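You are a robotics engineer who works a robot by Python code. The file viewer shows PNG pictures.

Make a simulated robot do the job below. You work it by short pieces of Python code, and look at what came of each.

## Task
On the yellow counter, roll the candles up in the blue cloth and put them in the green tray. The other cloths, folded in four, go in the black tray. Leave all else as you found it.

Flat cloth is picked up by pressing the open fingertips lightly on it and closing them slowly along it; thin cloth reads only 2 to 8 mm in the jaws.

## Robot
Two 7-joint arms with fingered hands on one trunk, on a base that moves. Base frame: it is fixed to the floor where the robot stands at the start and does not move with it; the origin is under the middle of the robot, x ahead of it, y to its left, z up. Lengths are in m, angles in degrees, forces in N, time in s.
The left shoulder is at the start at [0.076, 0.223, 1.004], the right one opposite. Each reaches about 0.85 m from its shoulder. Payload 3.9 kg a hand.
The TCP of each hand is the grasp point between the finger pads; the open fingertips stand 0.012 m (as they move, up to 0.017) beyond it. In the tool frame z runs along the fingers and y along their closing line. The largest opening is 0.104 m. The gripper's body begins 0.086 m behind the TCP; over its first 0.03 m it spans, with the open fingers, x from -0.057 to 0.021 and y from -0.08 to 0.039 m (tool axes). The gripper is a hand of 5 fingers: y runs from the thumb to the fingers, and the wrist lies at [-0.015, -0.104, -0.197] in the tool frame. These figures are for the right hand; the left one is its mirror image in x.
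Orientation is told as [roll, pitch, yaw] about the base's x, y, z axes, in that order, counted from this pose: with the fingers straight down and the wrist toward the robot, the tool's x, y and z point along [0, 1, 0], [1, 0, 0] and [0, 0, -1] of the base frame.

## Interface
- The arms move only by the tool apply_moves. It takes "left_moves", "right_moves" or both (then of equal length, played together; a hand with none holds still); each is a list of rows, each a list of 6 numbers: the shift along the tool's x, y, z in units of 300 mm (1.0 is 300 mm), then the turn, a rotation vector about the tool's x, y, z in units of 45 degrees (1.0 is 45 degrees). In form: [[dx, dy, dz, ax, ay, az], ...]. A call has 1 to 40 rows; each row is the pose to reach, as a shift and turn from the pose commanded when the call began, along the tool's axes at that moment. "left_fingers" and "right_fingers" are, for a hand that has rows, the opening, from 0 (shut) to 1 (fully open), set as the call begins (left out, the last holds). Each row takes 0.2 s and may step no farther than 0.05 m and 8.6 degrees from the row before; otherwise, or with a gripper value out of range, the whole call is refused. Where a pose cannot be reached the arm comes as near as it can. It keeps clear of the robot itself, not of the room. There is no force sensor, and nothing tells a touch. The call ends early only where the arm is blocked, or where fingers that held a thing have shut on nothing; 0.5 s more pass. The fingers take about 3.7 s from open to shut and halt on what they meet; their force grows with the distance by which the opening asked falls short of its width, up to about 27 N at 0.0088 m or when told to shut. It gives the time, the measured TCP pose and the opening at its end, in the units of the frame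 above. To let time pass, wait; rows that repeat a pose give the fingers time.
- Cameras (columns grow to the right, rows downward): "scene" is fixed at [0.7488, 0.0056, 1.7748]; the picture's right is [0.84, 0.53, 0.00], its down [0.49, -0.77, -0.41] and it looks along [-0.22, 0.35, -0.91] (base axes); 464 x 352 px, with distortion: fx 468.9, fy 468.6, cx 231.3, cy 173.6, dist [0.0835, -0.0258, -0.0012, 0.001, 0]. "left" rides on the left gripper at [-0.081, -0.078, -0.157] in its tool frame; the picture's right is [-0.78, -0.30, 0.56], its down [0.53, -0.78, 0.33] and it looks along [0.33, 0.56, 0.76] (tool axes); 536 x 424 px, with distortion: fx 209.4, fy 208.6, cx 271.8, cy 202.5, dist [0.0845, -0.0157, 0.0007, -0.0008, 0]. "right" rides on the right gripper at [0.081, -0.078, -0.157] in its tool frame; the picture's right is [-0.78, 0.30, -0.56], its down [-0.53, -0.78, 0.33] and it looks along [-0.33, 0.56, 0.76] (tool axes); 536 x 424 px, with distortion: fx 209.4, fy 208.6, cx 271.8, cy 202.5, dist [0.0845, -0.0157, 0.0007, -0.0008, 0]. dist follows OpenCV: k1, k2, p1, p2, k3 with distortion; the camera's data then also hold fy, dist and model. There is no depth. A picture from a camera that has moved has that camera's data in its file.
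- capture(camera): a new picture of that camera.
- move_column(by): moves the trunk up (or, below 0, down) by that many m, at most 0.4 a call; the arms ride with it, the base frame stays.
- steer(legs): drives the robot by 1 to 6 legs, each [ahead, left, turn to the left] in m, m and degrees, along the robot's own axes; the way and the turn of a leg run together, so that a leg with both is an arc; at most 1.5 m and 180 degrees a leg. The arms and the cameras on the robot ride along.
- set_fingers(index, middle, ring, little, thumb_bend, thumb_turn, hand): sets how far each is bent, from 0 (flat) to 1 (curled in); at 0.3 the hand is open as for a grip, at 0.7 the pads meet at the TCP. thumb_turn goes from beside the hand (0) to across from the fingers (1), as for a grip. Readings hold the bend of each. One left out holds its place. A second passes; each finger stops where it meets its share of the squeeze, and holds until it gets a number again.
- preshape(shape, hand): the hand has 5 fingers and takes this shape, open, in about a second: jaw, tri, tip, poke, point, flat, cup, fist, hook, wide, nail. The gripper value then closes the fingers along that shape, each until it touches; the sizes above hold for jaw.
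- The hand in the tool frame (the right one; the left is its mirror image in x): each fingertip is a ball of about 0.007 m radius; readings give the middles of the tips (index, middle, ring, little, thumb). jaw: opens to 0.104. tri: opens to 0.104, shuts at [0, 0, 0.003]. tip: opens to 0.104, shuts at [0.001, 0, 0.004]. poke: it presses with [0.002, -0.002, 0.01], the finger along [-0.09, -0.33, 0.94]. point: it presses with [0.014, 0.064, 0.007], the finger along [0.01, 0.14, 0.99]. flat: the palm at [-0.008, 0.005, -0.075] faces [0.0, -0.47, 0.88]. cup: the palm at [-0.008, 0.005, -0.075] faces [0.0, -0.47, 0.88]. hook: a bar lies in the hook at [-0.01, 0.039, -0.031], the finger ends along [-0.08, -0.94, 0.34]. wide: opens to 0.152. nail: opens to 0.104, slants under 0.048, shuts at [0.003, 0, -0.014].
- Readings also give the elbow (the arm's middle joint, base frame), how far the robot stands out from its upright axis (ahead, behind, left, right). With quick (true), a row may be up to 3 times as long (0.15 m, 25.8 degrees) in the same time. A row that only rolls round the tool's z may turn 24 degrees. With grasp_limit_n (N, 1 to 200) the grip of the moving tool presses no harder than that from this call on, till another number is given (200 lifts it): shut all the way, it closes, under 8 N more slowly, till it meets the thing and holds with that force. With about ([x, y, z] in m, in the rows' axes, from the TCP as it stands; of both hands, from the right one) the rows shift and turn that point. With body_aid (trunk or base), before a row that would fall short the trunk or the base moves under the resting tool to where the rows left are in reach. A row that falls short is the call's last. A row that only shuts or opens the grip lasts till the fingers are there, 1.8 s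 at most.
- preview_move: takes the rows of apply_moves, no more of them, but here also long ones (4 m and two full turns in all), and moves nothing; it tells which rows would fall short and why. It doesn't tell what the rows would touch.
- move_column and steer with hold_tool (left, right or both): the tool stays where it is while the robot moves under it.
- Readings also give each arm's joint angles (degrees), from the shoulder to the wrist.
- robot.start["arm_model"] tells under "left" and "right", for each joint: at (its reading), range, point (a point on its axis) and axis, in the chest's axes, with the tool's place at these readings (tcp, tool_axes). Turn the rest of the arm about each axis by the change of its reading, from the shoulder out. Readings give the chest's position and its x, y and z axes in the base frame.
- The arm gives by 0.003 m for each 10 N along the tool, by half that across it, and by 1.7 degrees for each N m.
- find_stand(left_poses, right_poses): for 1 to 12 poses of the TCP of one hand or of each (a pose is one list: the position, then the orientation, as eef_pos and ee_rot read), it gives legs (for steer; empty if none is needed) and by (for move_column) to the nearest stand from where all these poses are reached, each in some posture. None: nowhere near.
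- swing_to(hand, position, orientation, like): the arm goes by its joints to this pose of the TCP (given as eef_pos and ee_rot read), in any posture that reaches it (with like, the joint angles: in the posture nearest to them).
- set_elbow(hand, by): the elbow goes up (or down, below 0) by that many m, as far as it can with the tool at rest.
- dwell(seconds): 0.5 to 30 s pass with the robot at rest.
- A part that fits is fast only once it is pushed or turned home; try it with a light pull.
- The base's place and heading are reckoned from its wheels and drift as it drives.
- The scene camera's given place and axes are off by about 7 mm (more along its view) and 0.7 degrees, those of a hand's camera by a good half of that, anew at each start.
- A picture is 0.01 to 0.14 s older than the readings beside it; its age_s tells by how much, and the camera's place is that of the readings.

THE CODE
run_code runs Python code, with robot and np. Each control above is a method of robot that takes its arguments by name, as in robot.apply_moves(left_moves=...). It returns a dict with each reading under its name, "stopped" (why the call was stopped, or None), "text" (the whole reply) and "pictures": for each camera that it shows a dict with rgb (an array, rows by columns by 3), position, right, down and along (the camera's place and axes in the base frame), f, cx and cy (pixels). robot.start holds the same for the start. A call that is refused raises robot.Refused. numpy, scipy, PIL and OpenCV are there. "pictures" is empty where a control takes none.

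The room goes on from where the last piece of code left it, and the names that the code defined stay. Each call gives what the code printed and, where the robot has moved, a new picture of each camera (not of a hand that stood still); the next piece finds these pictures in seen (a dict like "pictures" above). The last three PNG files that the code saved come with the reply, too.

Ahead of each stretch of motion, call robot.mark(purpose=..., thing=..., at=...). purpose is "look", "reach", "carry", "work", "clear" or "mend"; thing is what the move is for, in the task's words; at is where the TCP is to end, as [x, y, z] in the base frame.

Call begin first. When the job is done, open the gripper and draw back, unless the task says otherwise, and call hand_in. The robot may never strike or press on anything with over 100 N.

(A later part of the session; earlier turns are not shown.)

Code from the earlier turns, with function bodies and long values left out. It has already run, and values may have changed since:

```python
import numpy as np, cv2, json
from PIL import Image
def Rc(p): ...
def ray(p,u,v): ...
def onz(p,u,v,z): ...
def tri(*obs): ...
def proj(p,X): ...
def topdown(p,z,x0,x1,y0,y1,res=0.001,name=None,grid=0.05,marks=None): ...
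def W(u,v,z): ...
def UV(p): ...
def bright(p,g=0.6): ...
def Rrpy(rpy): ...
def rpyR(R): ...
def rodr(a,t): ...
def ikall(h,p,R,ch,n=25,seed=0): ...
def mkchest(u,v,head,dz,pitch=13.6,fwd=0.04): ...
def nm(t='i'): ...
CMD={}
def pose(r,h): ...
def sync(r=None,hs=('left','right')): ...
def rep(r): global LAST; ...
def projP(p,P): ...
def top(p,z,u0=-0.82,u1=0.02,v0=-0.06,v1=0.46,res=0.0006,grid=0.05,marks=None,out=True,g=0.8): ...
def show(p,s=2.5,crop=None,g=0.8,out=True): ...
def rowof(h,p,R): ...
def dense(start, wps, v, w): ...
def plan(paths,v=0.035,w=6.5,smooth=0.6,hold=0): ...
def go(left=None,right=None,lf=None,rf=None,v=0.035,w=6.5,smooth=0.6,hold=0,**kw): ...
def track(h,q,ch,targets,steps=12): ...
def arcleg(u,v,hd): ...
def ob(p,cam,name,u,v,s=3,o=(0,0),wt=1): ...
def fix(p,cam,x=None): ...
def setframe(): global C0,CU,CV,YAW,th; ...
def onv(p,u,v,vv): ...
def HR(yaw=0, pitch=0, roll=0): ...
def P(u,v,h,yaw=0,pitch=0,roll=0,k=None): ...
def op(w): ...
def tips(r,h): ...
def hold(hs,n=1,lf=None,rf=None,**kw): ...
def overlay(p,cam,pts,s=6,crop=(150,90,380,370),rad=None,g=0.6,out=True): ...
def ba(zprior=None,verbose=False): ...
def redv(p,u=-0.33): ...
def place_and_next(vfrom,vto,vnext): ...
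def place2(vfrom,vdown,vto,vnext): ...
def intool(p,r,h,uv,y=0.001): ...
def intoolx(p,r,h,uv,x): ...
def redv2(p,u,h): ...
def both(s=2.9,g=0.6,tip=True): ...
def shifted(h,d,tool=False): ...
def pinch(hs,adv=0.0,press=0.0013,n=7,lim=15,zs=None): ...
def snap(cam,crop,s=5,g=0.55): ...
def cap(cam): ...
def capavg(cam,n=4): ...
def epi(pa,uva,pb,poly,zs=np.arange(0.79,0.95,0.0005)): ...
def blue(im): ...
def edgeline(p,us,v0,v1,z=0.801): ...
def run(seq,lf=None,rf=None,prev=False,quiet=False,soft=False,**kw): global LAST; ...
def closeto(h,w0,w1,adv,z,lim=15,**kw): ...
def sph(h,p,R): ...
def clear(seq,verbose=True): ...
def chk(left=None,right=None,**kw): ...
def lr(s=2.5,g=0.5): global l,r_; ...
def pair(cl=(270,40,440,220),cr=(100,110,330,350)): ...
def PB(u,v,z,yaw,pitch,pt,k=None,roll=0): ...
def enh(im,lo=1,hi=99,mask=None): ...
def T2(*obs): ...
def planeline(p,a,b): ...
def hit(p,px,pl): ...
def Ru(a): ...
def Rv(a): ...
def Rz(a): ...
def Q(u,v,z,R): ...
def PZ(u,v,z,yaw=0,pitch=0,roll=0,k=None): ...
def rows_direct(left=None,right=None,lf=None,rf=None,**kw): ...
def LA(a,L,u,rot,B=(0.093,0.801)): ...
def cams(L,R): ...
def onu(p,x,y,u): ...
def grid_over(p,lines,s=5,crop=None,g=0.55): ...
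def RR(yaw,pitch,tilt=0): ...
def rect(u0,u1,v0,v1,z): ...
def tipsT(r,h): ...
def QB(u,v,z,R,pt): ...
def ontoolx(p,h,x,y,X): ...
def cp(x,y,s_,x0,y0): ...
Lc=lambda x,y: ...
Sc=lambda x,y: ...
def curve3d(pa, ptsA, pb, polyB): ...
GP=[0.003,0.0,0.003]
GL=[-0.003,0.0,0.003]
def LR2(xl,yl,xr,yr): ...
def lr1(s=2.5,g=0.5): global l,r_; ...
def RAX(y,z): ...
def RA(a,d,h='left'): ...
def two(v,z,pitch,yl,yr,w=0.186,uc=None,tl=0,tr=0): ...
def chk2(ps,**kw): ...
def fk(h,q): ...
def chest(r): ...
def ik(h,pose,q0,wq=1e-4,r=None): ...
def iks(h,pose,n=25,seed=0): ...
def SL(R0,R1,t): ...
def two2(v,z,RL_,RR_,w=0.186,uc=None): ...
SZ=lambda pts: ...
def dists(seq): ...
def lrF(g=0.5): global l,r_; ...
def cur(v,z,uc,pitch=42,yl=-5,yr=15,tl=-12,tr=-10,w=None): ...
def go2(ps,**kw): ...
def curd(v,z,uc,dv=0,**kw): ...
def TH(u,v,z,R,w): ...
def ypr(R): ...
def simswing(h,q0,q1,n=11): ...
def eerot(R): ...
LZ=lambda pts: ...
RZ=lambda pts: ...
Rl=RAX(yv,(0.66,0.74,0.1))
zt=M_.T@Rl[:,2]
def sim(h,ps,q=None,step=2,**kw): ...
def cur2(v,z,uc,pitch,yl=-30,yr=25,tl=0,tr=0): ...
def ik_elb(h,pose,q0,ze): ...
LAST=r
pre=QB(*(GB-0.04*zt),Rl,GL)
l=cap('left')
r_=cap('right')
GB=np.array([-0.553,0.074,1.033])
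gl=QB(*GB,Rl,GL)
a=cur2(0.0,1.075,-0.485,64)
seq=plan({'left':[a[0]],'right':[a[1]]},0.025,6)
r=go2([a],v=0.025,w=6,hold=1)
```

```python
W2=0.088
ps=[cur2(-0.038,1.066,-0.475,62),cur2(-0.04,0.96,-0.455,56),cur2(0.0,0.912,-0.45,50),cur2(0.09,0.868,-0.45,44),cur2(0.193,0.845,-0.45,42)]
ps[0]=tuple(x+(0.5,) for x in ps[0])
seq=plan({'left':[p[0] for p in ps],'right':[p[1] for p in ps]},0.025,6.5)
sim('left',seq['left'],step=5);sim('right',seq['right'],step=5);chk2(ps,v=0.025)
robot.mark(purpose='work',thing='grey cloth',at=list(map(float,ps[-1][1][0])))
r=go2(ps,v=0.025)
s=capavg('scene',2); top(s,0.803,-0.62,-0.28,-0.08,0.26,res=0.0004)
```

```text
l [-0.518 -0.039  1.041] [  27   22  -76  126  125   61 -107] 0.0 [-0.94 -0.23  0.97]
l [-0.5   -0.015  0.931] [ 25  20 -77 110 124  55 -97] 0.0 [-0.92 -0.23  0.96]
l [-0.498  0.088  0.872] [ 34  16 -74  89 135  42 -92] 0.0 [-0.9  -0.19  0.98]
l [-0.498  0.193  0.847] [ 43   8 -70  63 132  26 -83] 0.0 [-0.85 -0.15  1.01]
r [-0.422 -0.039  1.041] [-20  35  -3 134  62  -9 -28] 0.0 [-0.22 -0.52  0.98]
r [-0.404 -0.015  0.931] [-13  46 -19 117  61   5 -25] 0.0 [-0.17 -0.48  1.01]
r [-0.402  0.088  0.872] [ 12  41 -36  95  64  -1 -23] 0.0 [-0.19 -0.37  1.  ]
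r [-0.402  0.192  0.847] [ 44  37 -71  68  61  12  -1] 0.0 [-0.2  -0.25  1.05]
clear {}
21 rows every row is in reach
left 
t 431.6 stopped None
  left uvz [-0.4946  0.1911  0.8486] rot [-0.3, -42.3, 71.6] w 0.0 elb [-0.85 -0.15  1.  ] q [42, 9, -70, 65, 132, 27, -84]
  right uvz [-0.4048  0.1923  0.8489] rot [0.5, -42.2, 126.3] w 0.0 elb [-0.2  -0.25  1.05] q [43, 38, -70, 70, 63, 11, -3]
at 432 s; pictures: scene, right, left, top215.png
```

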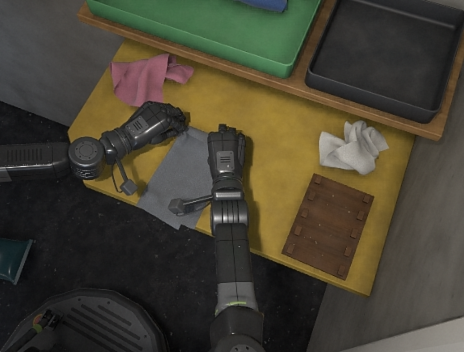

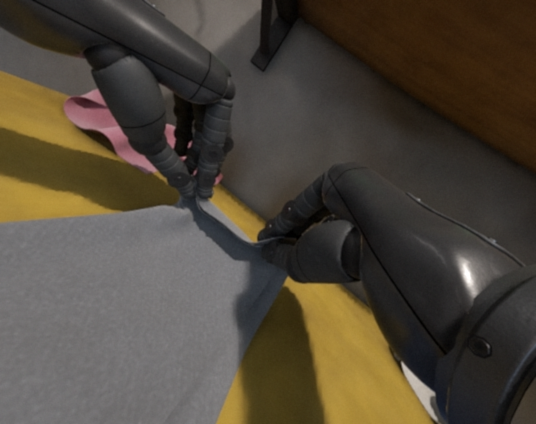

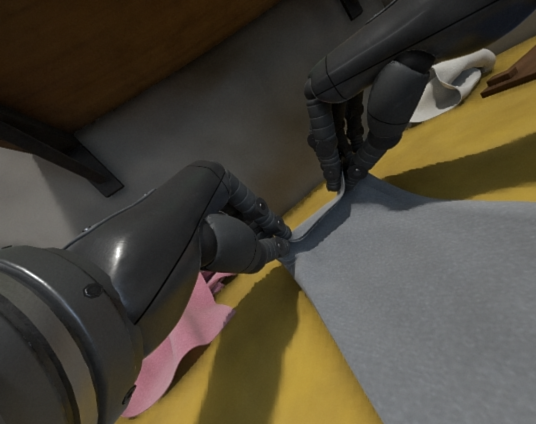

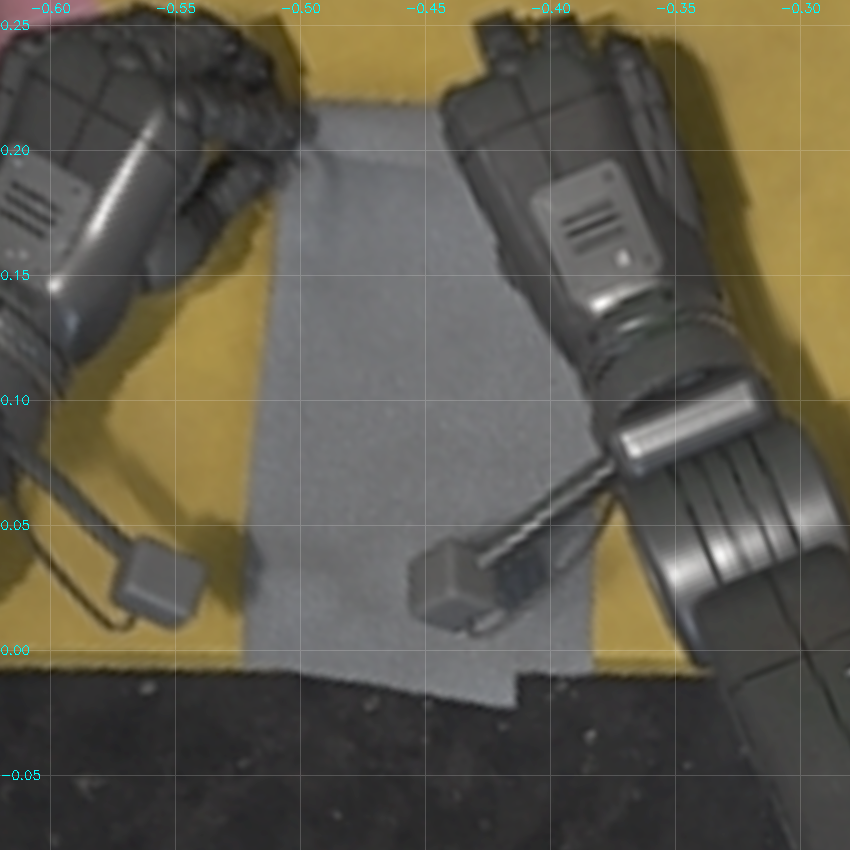

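```python
ps=[cur2(0.17,0.878,-0.451,43),cur2(0.095,0.89,-0.453,45),cur2(0.04,0.862,-0.455,46),cur2(0.024,0.832,-0.456,46)]
robot.mark(purpose='work',thing='grey cloth',at=list(map(float,cur2(0.0,0.82,-0.456,46)[1][0])))
seq=plan({'left':[p[0] for p in ps],'right':[p[1] for p in ps]},0.022,6.5)
ex=[cur2(0.023,0.822,-0.456,46),cur2(0.023,0.815,-0.456,46),cur2(0.023,0.8125,-0.456,46)]
seq['left']+=[e[0] for e in ex];seq['right']+=[e[1] for e in ex]
r=run(seq)
for h in('left','right'): print(h,(UV(np.array(r[h+'_eef_pos']))-UV(CMD[h][0])).round(4),np.round([UV(t) for t in tips(r,h)],4)[[0,4]])
s=cap('scene'); top(s,0.803,-0.62,-0.28,-0.08,0.2,res=0.0004)
l=cap('left');r_=cap('right')
Image.fromarray(np.hstack([show(l,5,(230,150,420,320),.45,False),show(r_,5,(130,150,320,320),.45,False)])).save(nm())
```

```text
t 434.9 stopped None
  left uvz [-0.5017  0.0205  0.8182] rot [-0.3, -46.2, 71.3] w 0.0 elb [-0.91 -0.23  0.95] q [25, 17, -78, 89, 117, 46, -81]
  right uvz [-0.4107  0.0206  0.8166] rot [0.0, -46.1, 126.6] w 0.0 elb [-0.18 -0.41  1.  ] q [4, 45, -42, 96, 56, 15, -18]
left [ 0.0019 -0.0022  0.0036] [[-0.4918  0.0215  0.8176]
 [-0.5021  0.0183  0.8107]]
right [-0.0023 -0.0017  0.002 ] [[-0.4201  0.022   0.8154]
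 [-0.4095  0.0198  0.8111]]
at 435 s; pictures: scene, right, left, top216.png, i217.png
```

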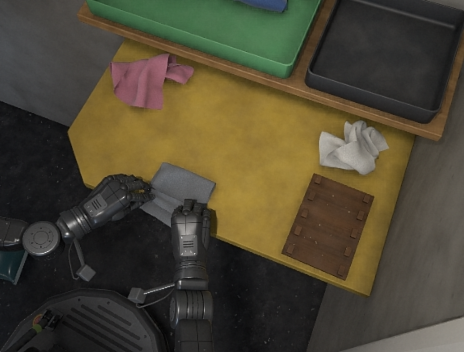

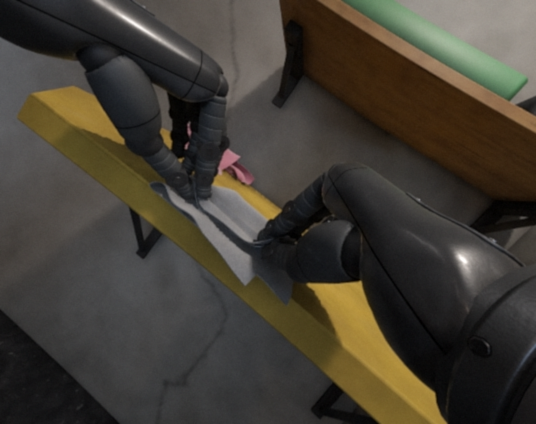

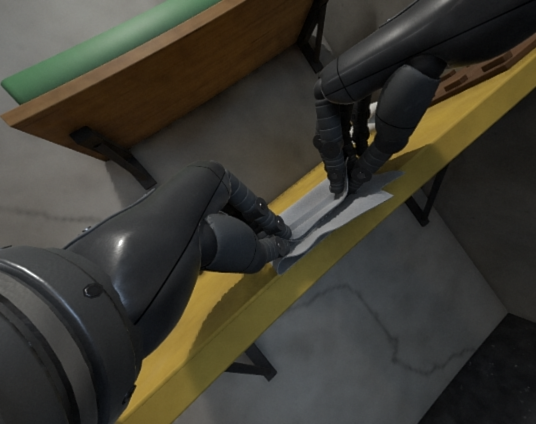

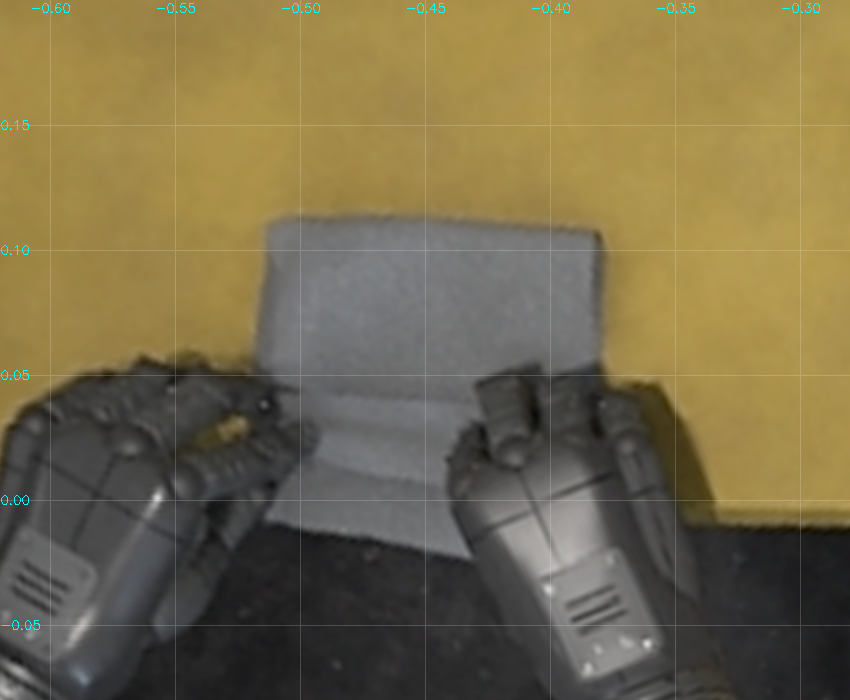

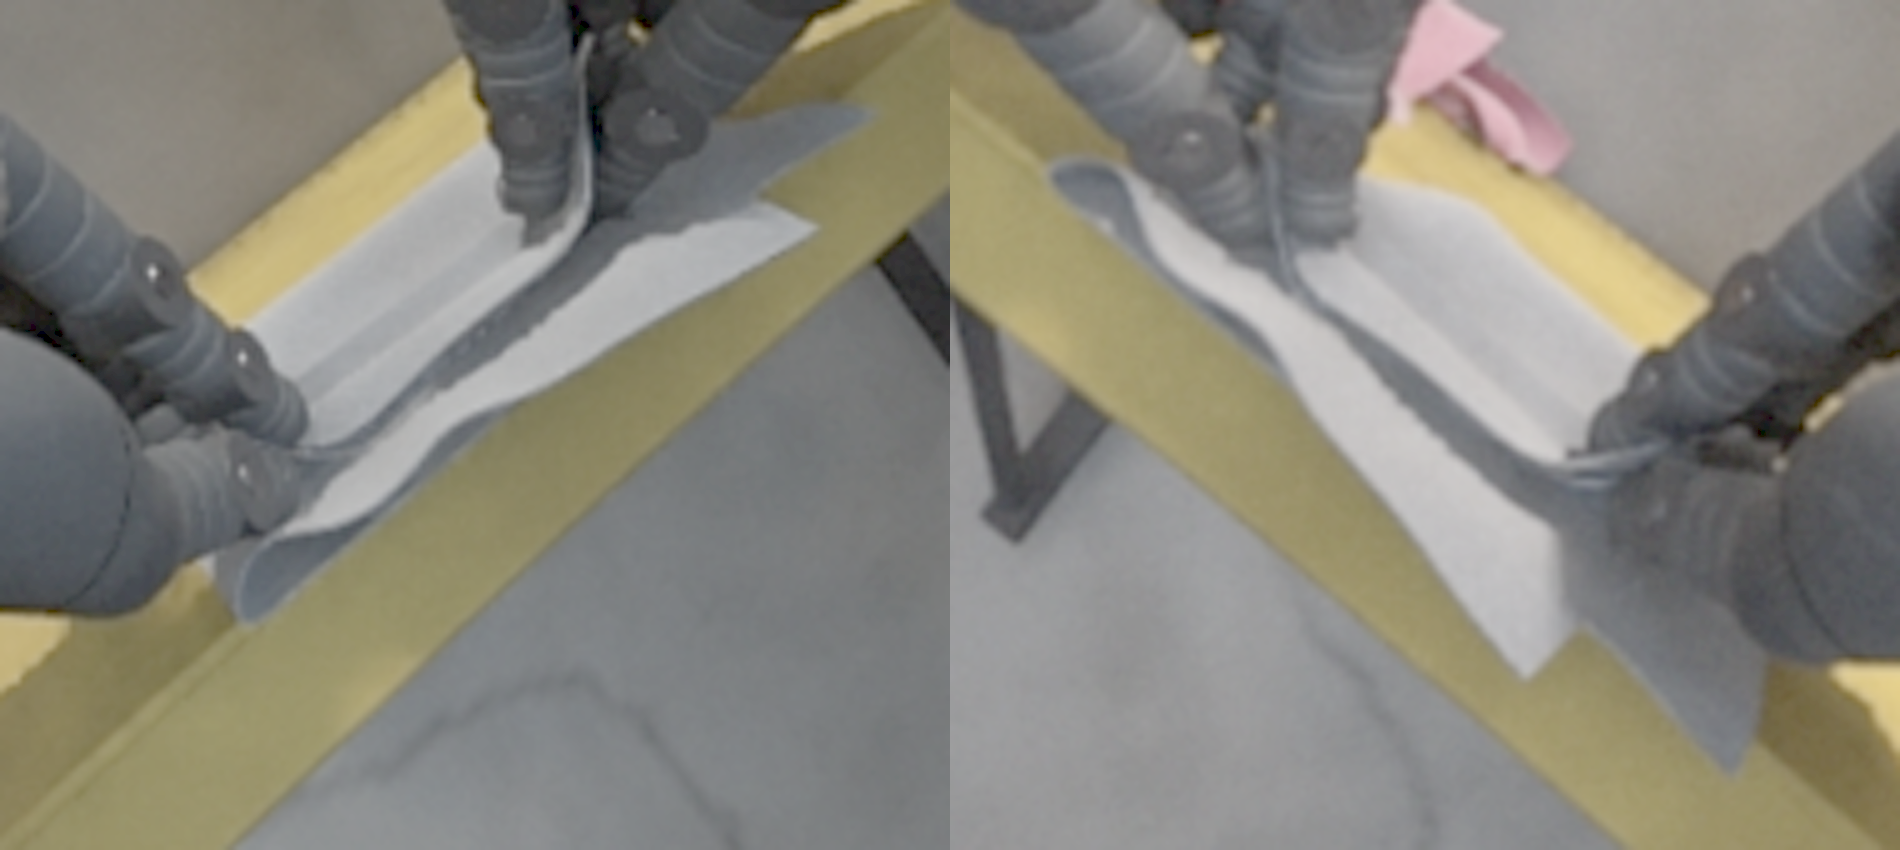

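```python
ex=[cur2(0.018,0.8125,-0.456,46),cur2(0.012,0.8125,-0.456,46),cur2(0.007,0.8125,-0.456,46),cur2(0.007,0.8125,-0.456,46),cur2(0.007,0.823,-0.456,47),cur2(0.004,0.827,-0.456,49),cur2(-0.002,0.826,-0.456,51),cur2(-0.006,0.824,-0.456,52)]
r=run({'left':[e[0] for e in ex],'right':[e[1] for e in ex]})
s=cap('scene'); top(s,0.803,-0.62,-0.28,-0.08,0.2,res=0.0004)
l=cap('left');r_=cap('right')
Image.fromarray(np.hstack([show(l,5,(230,150,420,320),.45,False),show(r_,5,(130,150,320,320),.45,False)])).save(nm())
```

```text
t 437.0 stopped None
  left uvz [-0.5023 -0.0089  0.8272] rot [0.1, -51.8, 71.1] w 0.0 elb [-0.91 -0.25  0.95] q [22, 18, -80, 91, 106, 50, -75]
  right uvz [-0.4106 -0.0083  0.8269] rot [0.6, -52.3, 126.2] w 0.0 elb [-0.17 -0.43  1.01] q [0, 47, -44, 97, 53, 26, -16]
at 437 s; pictures: scene, right, left, top218.png, i219.png
```

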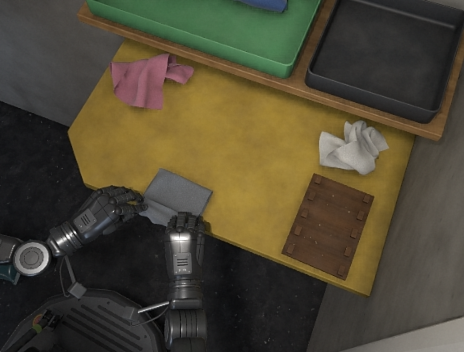

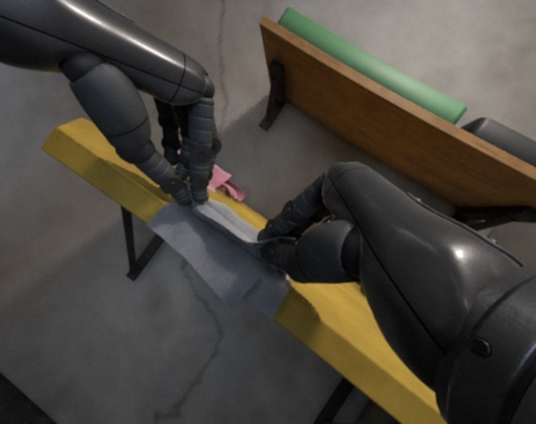

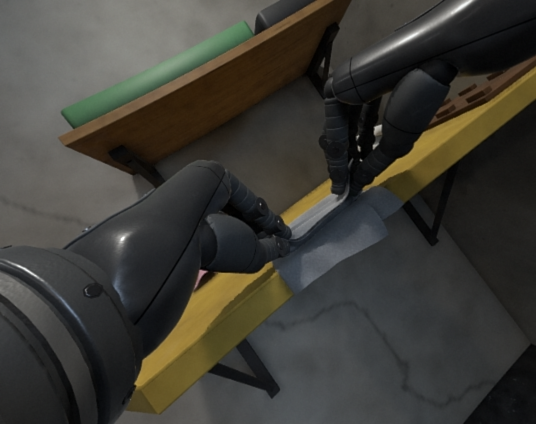

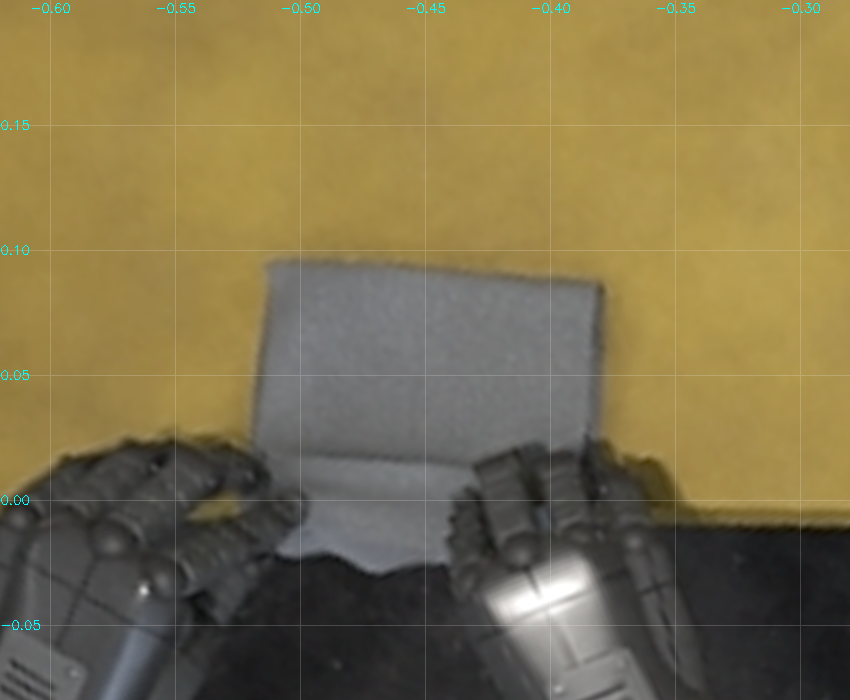

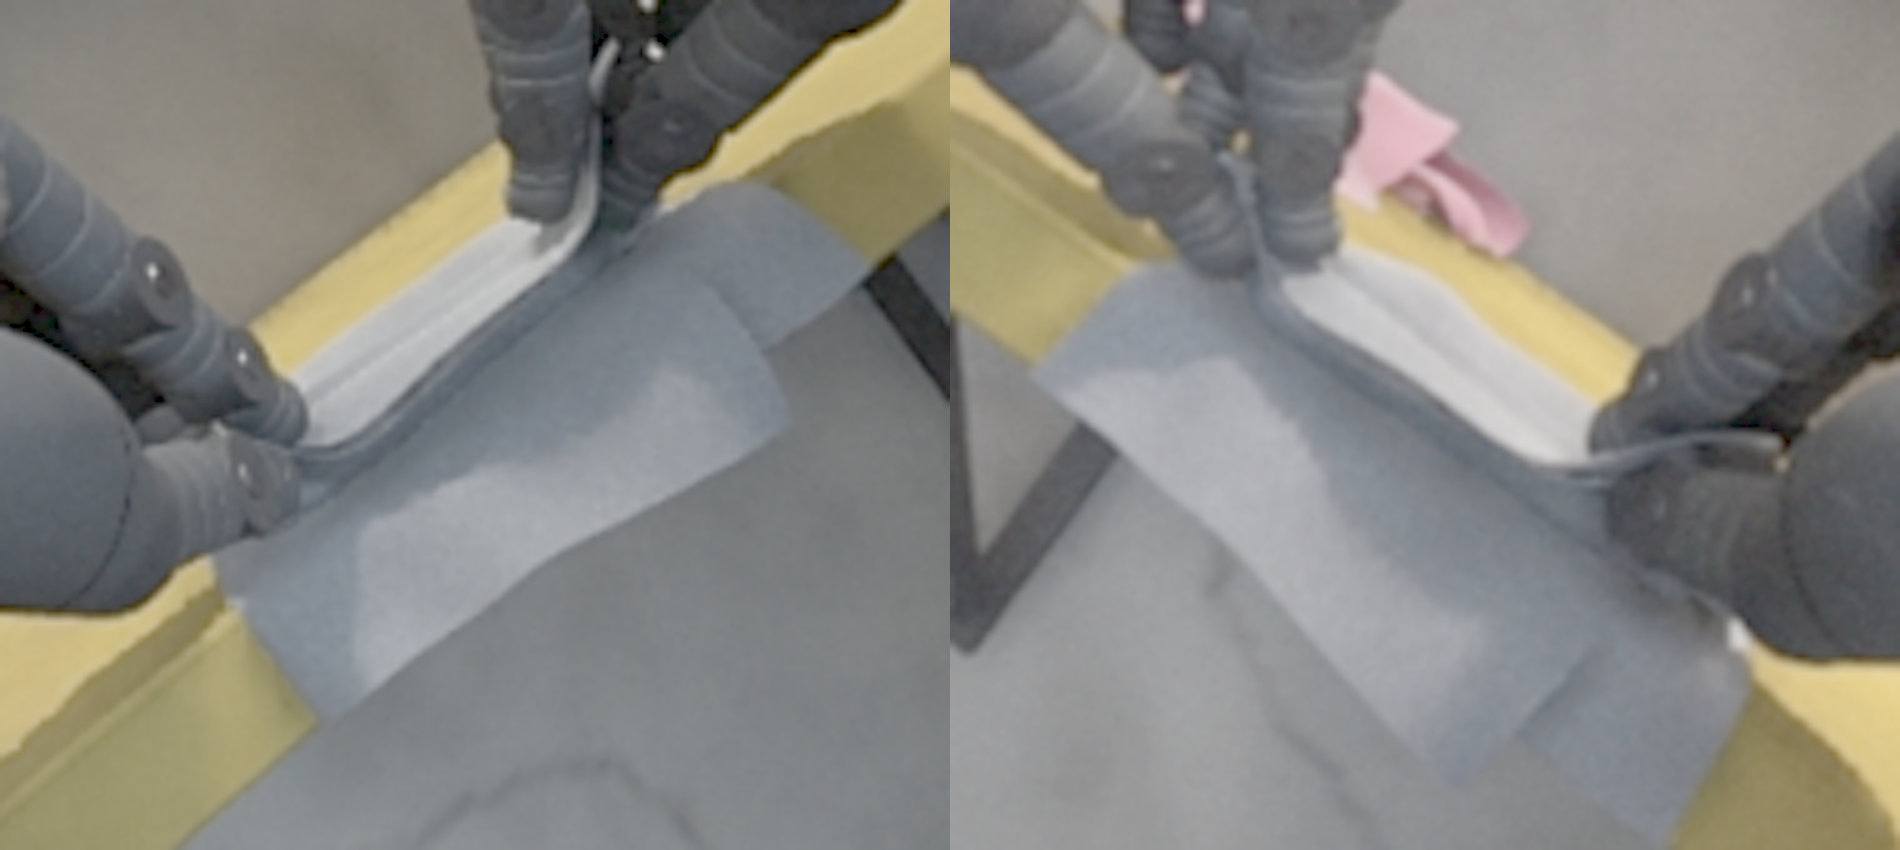

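```python
L0=CMD['left'];R0=CMD['right']
Rp=RR(6,64)
Lw=QB(-0.66,0.05,0.96,RR(-45,40),GL)
lp=[L0+(1,),shifted('left',(-0.003,-0.003,0.003))+(0.06,),shifted('left',(-0.022,-0.032,0.008))+(0.6,),QB(-0.60,-0.02,0.90,SL(L0[1],Lw[1],0.5),GL),Lw]
rp=[R0+(1,),shifted('right',(0.003,-0.003,0.003))+(0.06,),shifted('right',(0.02,-0.04,0.006))+(0.6,),QB(-0.41,-0.072,0.812,SL(R0[1],Rp,0.5),GP),TH(-0.445,-0.068,0.757,Rp,0.05)]
seq=plan({'left':lp,'right':rp},0.03,7);clear(seq);sim('left',seq['left'],step=5);sim('right',seq['right'],step=5)
robot.mark(purpose='reach',thing='grey cloth',at=list(map(float,W(-0.455,-0.008,0.81))))
r=run(seq,lf=op(0.03),rf=op(0.05),soft=True)
r_=capavg('right',2);l=cap('left');s=capavg('scene',2)
Image.fromarray(np.hstack([show(r_,5,(130,150,330,330),.42,False),show(l,5,(300,200,480,380),.5,False)])).save(nm())
top(s,0.80,-0.62,-0.28,-0.12,0.16,res=0.0004)
```

```text
clear {}
l [-0.518 -0.026  0.832] [ 20  21 -81  95 106  52 -76] 0.0 [-0.93 -0.26  0.95]
l [-0.609 -0.011  0.908] [ 30  44 -79 119 130  41 -87] 0.0 [-1.04 -0.23  1.03]
l [-0.663  0.051  0.962] [ 50  57 -82 119 154  24 -90] 0.0 [-1.09 -0.2   1.12]
r [-0.396 -0.031  0.83 ] [ -4  51 -42 100  54  27 -16] 0.0 [-0.16 -0.45  1.02]
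r [-0.411 -0.071  0.811] [-15  40 -39  98  54  40 -28] 0.0 [-0.2  -0.5   0.99]
r [-0.446 -0.056  0.788] [-13  27 -40  87  50  49 -33] 0.0 [-0.27 -0.49  0.95]
t 442.3 stopped None
  left uvz [-0.6633  0.0494  0.9622] rot [-0.2, -40.3, 56.6] w 0.0301 elb [-1.09 -0.2   1.12] q [49, 57, -82, 120, 153, 25, -90]
  right uvz [-0.448  -0.0565  0.7884] rot [-0.1, -64.3, 107.7] w 0.0496 elb [-0.27 -0.48  0.95] q [-13, 27, -41, 87, 51, 50, -33]
at 442 s; pictures: scene, right, left, i220.png, top221.png
```

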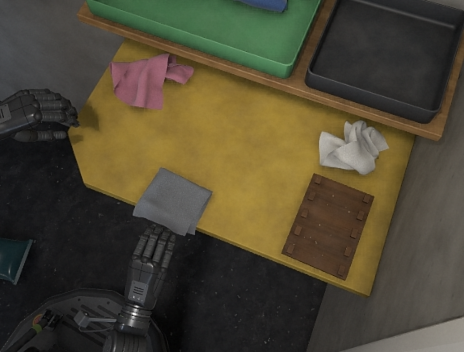

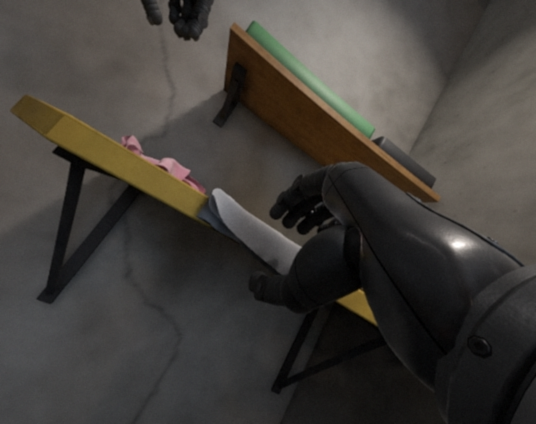

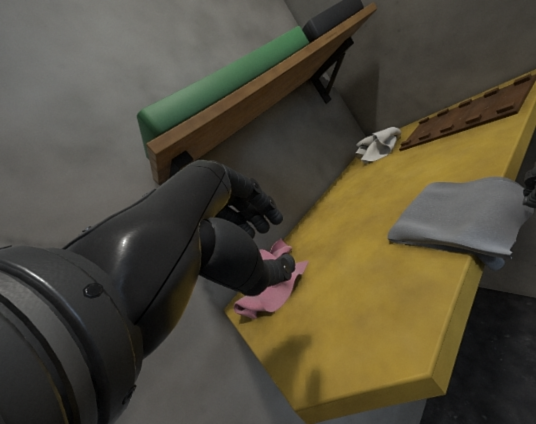

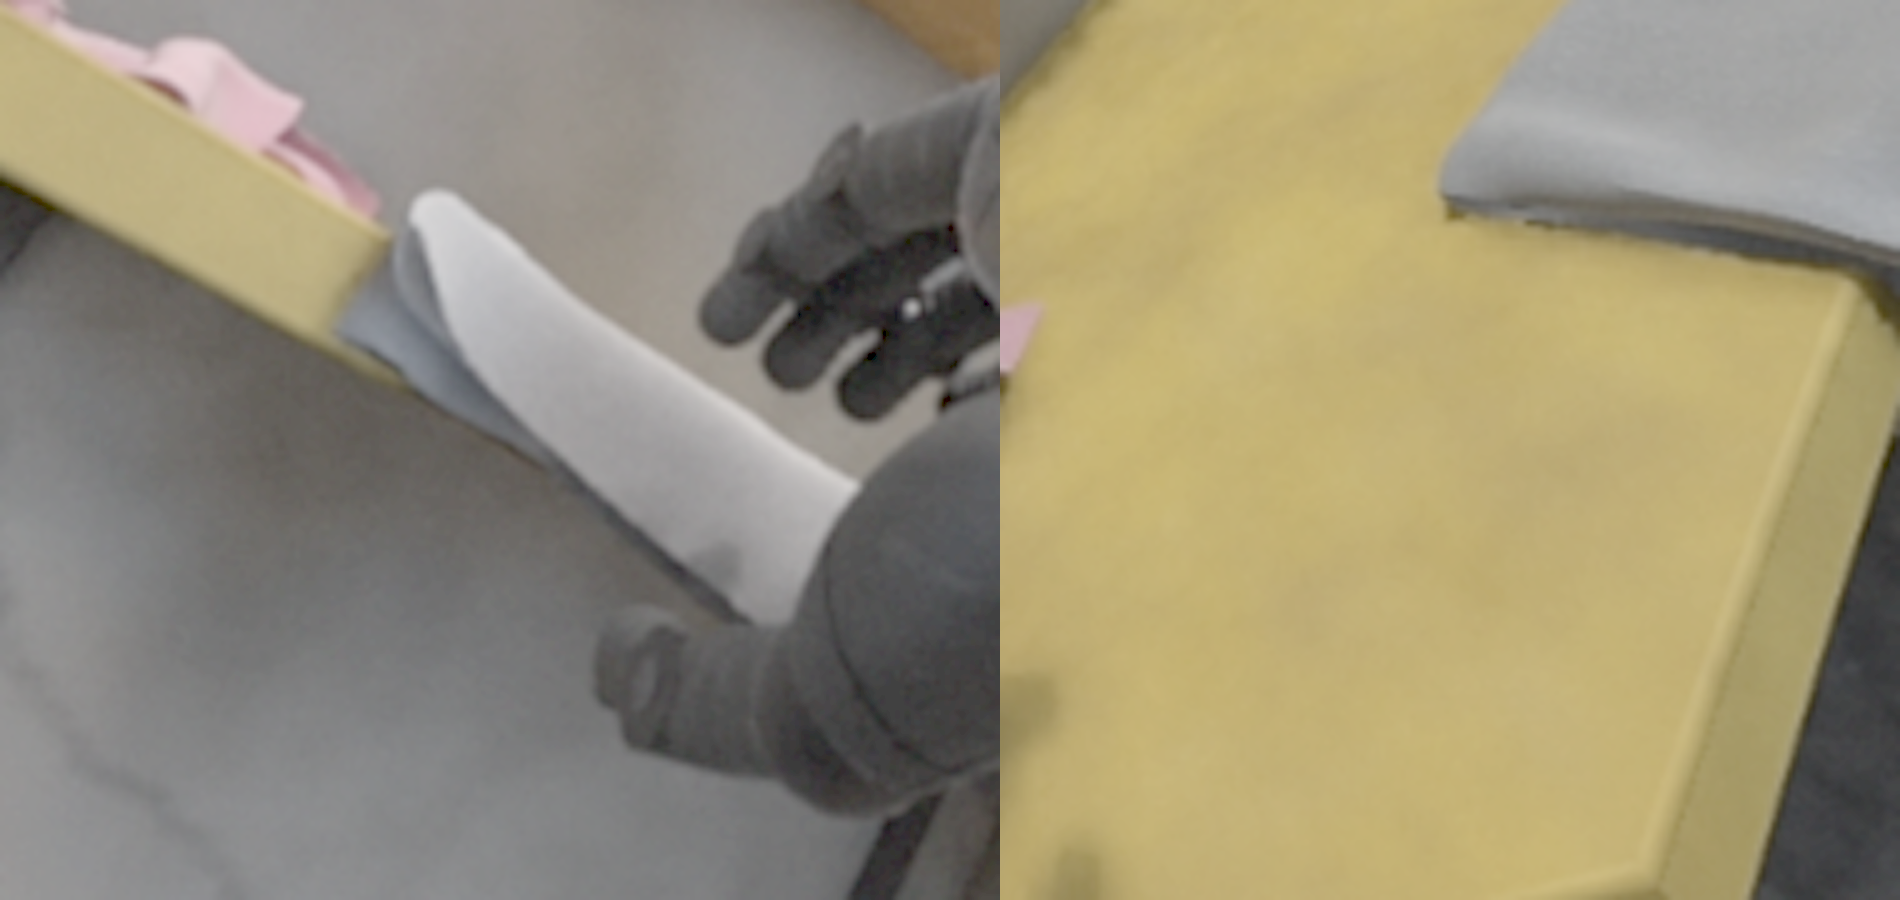

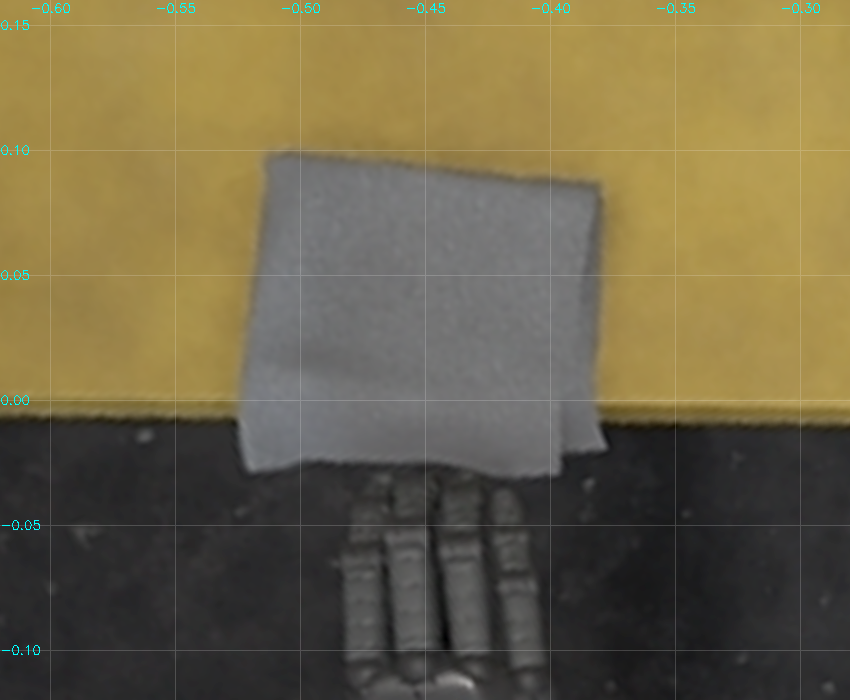

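```python
show(l,10,(436,170,536,280),0.5)
def onv(p,x,y,v):
    o,d=ray(p,x,y);a_=UV(o);b_=UV(o+d)-a_;return (a_+(v-a_[1])/b_[1]*b_).round(4)
for x,y in[(335,335),(550,465),(640,545),(740,620),(440,190),(700,385)]:
    print((x,y),onv(r_,*cp(x,y,5,130,150),-0.012),onv(r_,*cp(x,y,5,130,150),-0.02))
print(np.round([UV(t) for t in tips(LAST,'right')],4))
```

```text
(335, 335) [-0.5174 -0.012   0.772 ] [-0.5173 -0.02    0.7725]
(550, 465) [-0.4656 -0.012   0.7704] [-0.4672 -0.02    0.7709]
(640, 545) [-0.439  -0.012   0.7651] [-0.4416 -0.02    0.7658]
(740, 620) [-0.4098 -0.012   0.7617] [-0.4135 -0.02    0.7626]
(440, 190) [-0.5161 -0.012   0.8081] [-0.516  -0.02    0.8074]
(700, 385) [-0.4456 -0.012   0.8017] [-0.448  -0.02    0.8012]
[[-0.4554 -0.0395  0.8162]
 [-0.4389 -0.0379  0.8153]
 [-0.4232 -0.0385  0.8173]
 [-0.4068 -0.0477  0.8237]
 [-0.446  -0.0685  0.7575]]
at 442 s; pictures: im222.png
```

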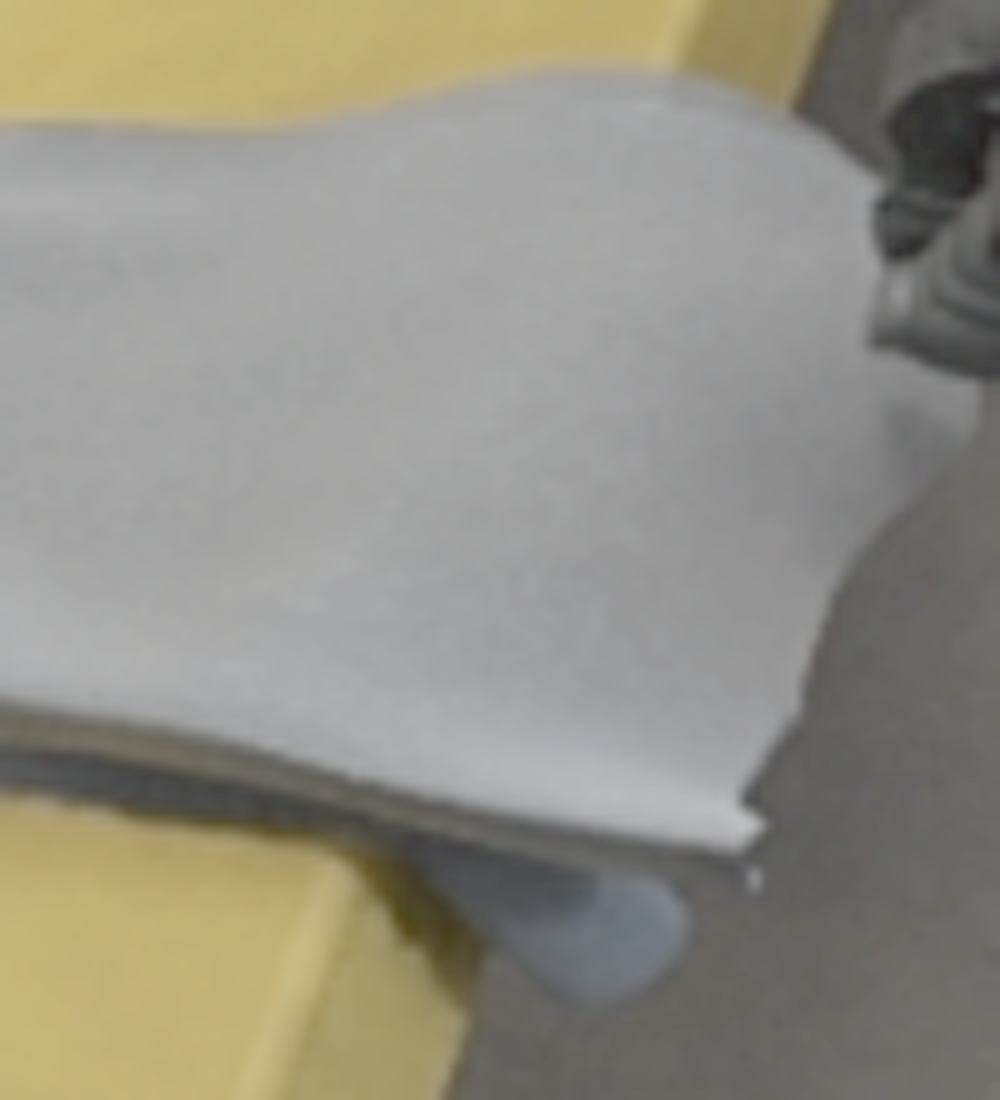

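```python
pp=[TH(-0.455,-0.045,0.752,Rp,0.06)+(0.5,),TH(-0.461,-0.02,0.752,Rp,0.062)+(0.6,),TH(-0.462,-0.002,0.754,Rp,0.062)+(0.6,)]
r=go(right=pp,v=0.02,rf=op(0.062),soft=True)
print(np.round([UV(t) for t in tips(LAST,'right')],4)[[0,4]])
ws=[0.057,0.051,0.046,0.040,0.034,0.029,0.024,0.022,0.022]
vz=[(-0.002,0.759),(-0.004,0.764),(-0.008,0.769),(-0.0105,0.775),(-0.013,0.782),(-0.016,0.789),(-0.016,0.794),(-0.013,0.797),(-0.011,0.797)]
rows=[TH(-0.462,v_,z_,Rp,w_) for (v_,z_),w_ in zip(vz,ws)]
r=run({'right':rows},rf=op(0.022),soft=True)
print(np.round([UV(t) for t in tips(LAST,'right')],4)[[0,4]])
r_=capavg('right',3);l=cap('left')
Image.fromarray(np.hstack([show(r_,6,(150,160,330,330),.38,False),show(l,8.5,(436,160,536,280),.5,False)])).save(nm())
```

```text
t 444.4 stopped None
  left uvz [-0.6634  0.0501  0.962 ] rot [-0.2, -40.3, 56.7] w 0.0301 elb [-1.09 -0.2   1.12] q [49, 57, -82, 120, 153, 25, -90]
  right uvz [-0.4657  0.0129  0.7911] rot [0.1, -64.2, 107.5] w 0.0611 elb [-0.29 -0.44  0.93] q [-4, 21, -40, 81, 51, 44, -33]
[[-0.4736  0.0322  0.8234]
 [-0.4651 -0.0006  0.7561]]
!! stopped in row 9 (right hand): the held thing left the tool; the commanded pose is now the measured one {'right': 0.0016}
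t 446.6 stopped stopped in row 9 (right hand): the held thing left the tool; the commanded pose is now the measured one
  left uvz [-0.6633  0.0499  0.9621] rot [-0.2, -40.3, 56.7] w 0.0301 elb [-1.09 -0.2   1.12] q [49, 57, -82, 120, 153, 25, -90]
  right uvz [-0.4641 -0.0054  0.8157] rot [0.0, -64.2, 107.6] w 0.0192 elb [-0.28 -0.46  0.94] q [-8, 24, -39, 89, 54, 42, -38]
t 446.6 stopped stopped in row 9 (right hand): the held thing left the tool; the commanded pose is now the measured one
  left uvz [-0.6633  0.0499  0.9621] rot [-0.2, -40.3, 56.7] w 0.0301 elb [-1.09 -0.2   1.12] q [49, 57, -82, 120, 153, 25, -90]
  right uvz [-0.4641 -0.0054  0.8157] rot [0.0, -64.2, 107.6] w 0.0192 elb [-0.28 -0.46  0.94] q [-8, 24, -39, 89, 54, 42, -38]
[[-0.4709  0.0051  0.8295]
 [-0.4639 -0.0107  0.7974]]
at 447 s; pictures: scene, right, i223.png
```

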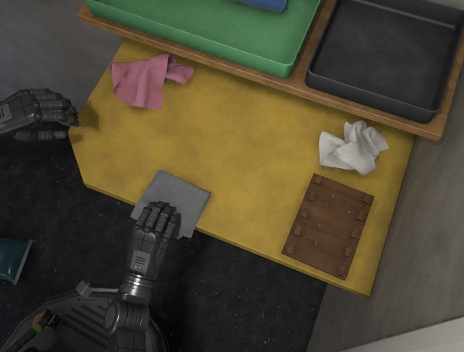

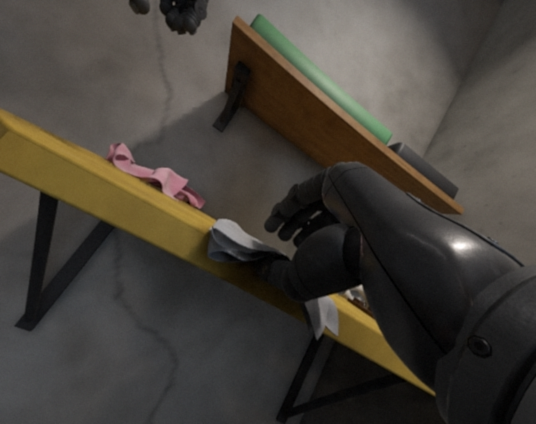

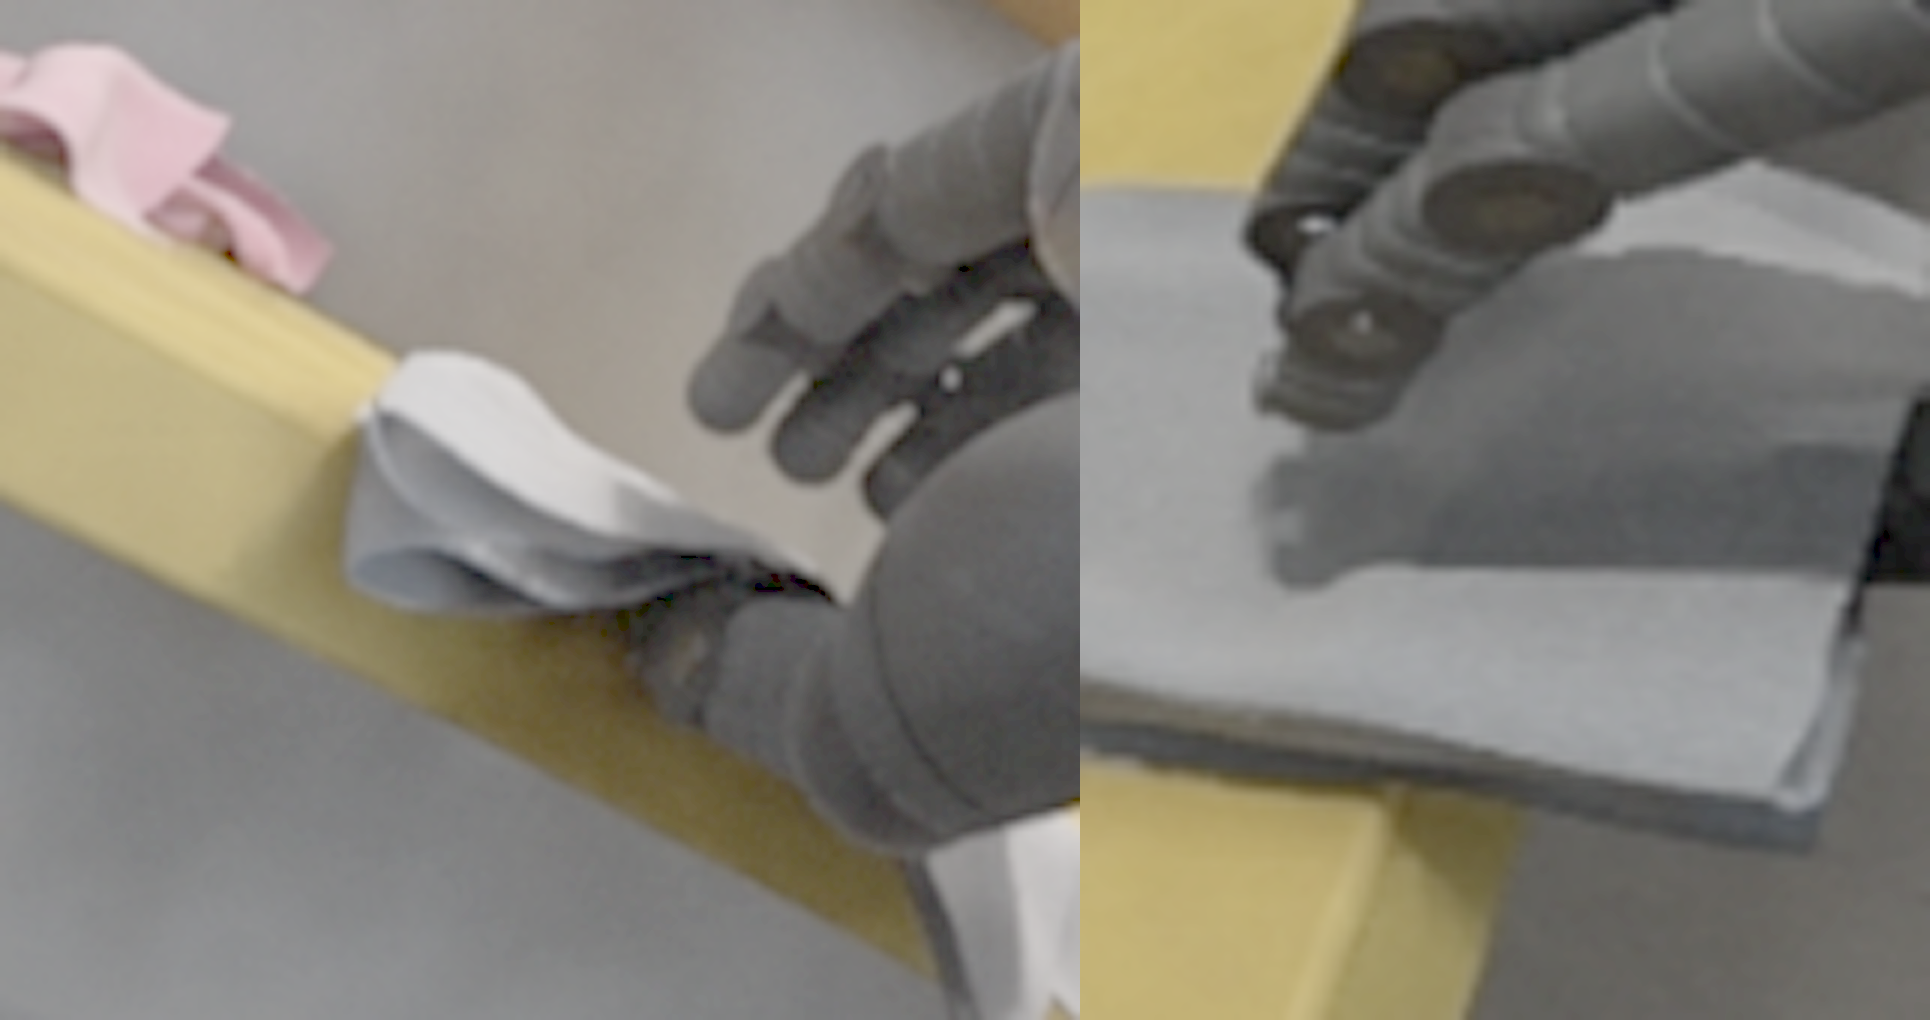

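```python
p_=QB(-0.463,-0.011,0.811,Rp,GP)
r=run({'right':[p_]*5},rf=0.0,soft=True,grasp_limit_n=22)
UT=-0.155
car=[QB(-0.46,-0.005,0.86,RR(6,60),GP)+(0.7,),QB(-0.41,0.04,1.0,RR(5,55),GP),QB(-0.31,0.09,1.20,RR(0,50),GP),QB(-0.22,0.15,1.295,RR(-3,50),GP),QB(UT,0.25,1.30,RR(-3,48),GP),QB(UT,0.325,1.275,RR(-3,46),GP)]
lay=[QB(UT,0.325,1.238,RR(-3,42),GP),QB(UT,0.295,1.195,RR(-3,30),GP),QB(UT,0.262,1.165,RR(-3,18),GP),QB(UT,0.255,1.152,RR(-3,14),GP)]
seq=plan({'right':car+lay},0.035,7);clear(seq);sim('right',seq['right'],step=3);chk(right=car+lay)
r_=cap('right');show(r_,6,(150,160,330,330),.38)
```

```text
t 448.2 stopped None
  left uvz [-0.6633  0.0499  0.9621] rot [-0.2, -40.3, 56.7] w 0.0301 elb [-1.09 -0.2   1.12] q [49, 57, -82, 120, 153, 25, -90]
  right uvz [-0.4599 -0.0135  0.8127] rot [0.0, -64.2, 107.6] w 0.0 elb [-0.28 -0.46  0.94] q [-9, 25, -39, 90, 54, 43, -37]
clear {('right', 'trayfront'): (-0.003, 28, 9)}
r [-0.451 -0.002  0.875] [-15  21 -26 107  66  22 -54] 0.0 [-0.3  -0.5   0.94]
r [-0.418  0.027  0.97 ] [  -5   36  -29  122  126   30 -100] 0.0 [-0.22 -0.45  0.97]
r [-0.377  0.053  1.062] [  12   50  -30  131  156   43 -111] 0.0 [-0.15 -0.39  1.03]
r [-0.331  0.076  1.154] [ 125   66 -140  131  164   56  -63] 0.0007 [-0.1  -0.32  1.31]
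r [-0.276  0.109  1.235] [ 140   68 -147  121  164   40  -60] 0.0249 [-0.09 -0.35  1.33]
r [-0.212  0.157  1.295] [ 144   63 -147  102  164   22  -53] 0.0294 [-0.1  -0.35  1.36]
r [-0.158  0.244  1.3  ] [ 135   48 -147   74  164    7  -40] 0.0055 [-0.15 -0.27  1.39]
r [-0.152  0.32   1.256] [ 116   36 -137   47  164   -4  -38] 0.0 [-0.19 -0.19  1.35]
r [-0.152  0.278  1.183] [ 120   35 -147   50  145  -19  -13] 0.0 [-0.2  -0.19  1.36]
r [-0.152  0.254  1.155] [ 119   34 -147   48  142  -29  -10] 0.0 [-0.2  -0.19  1.36]
clear {('right', 'trayfront'): (-0.003, 29, 9)}
31 rows every row is in reach
right
at 451 s; pictures: scene, right, im224.png
```

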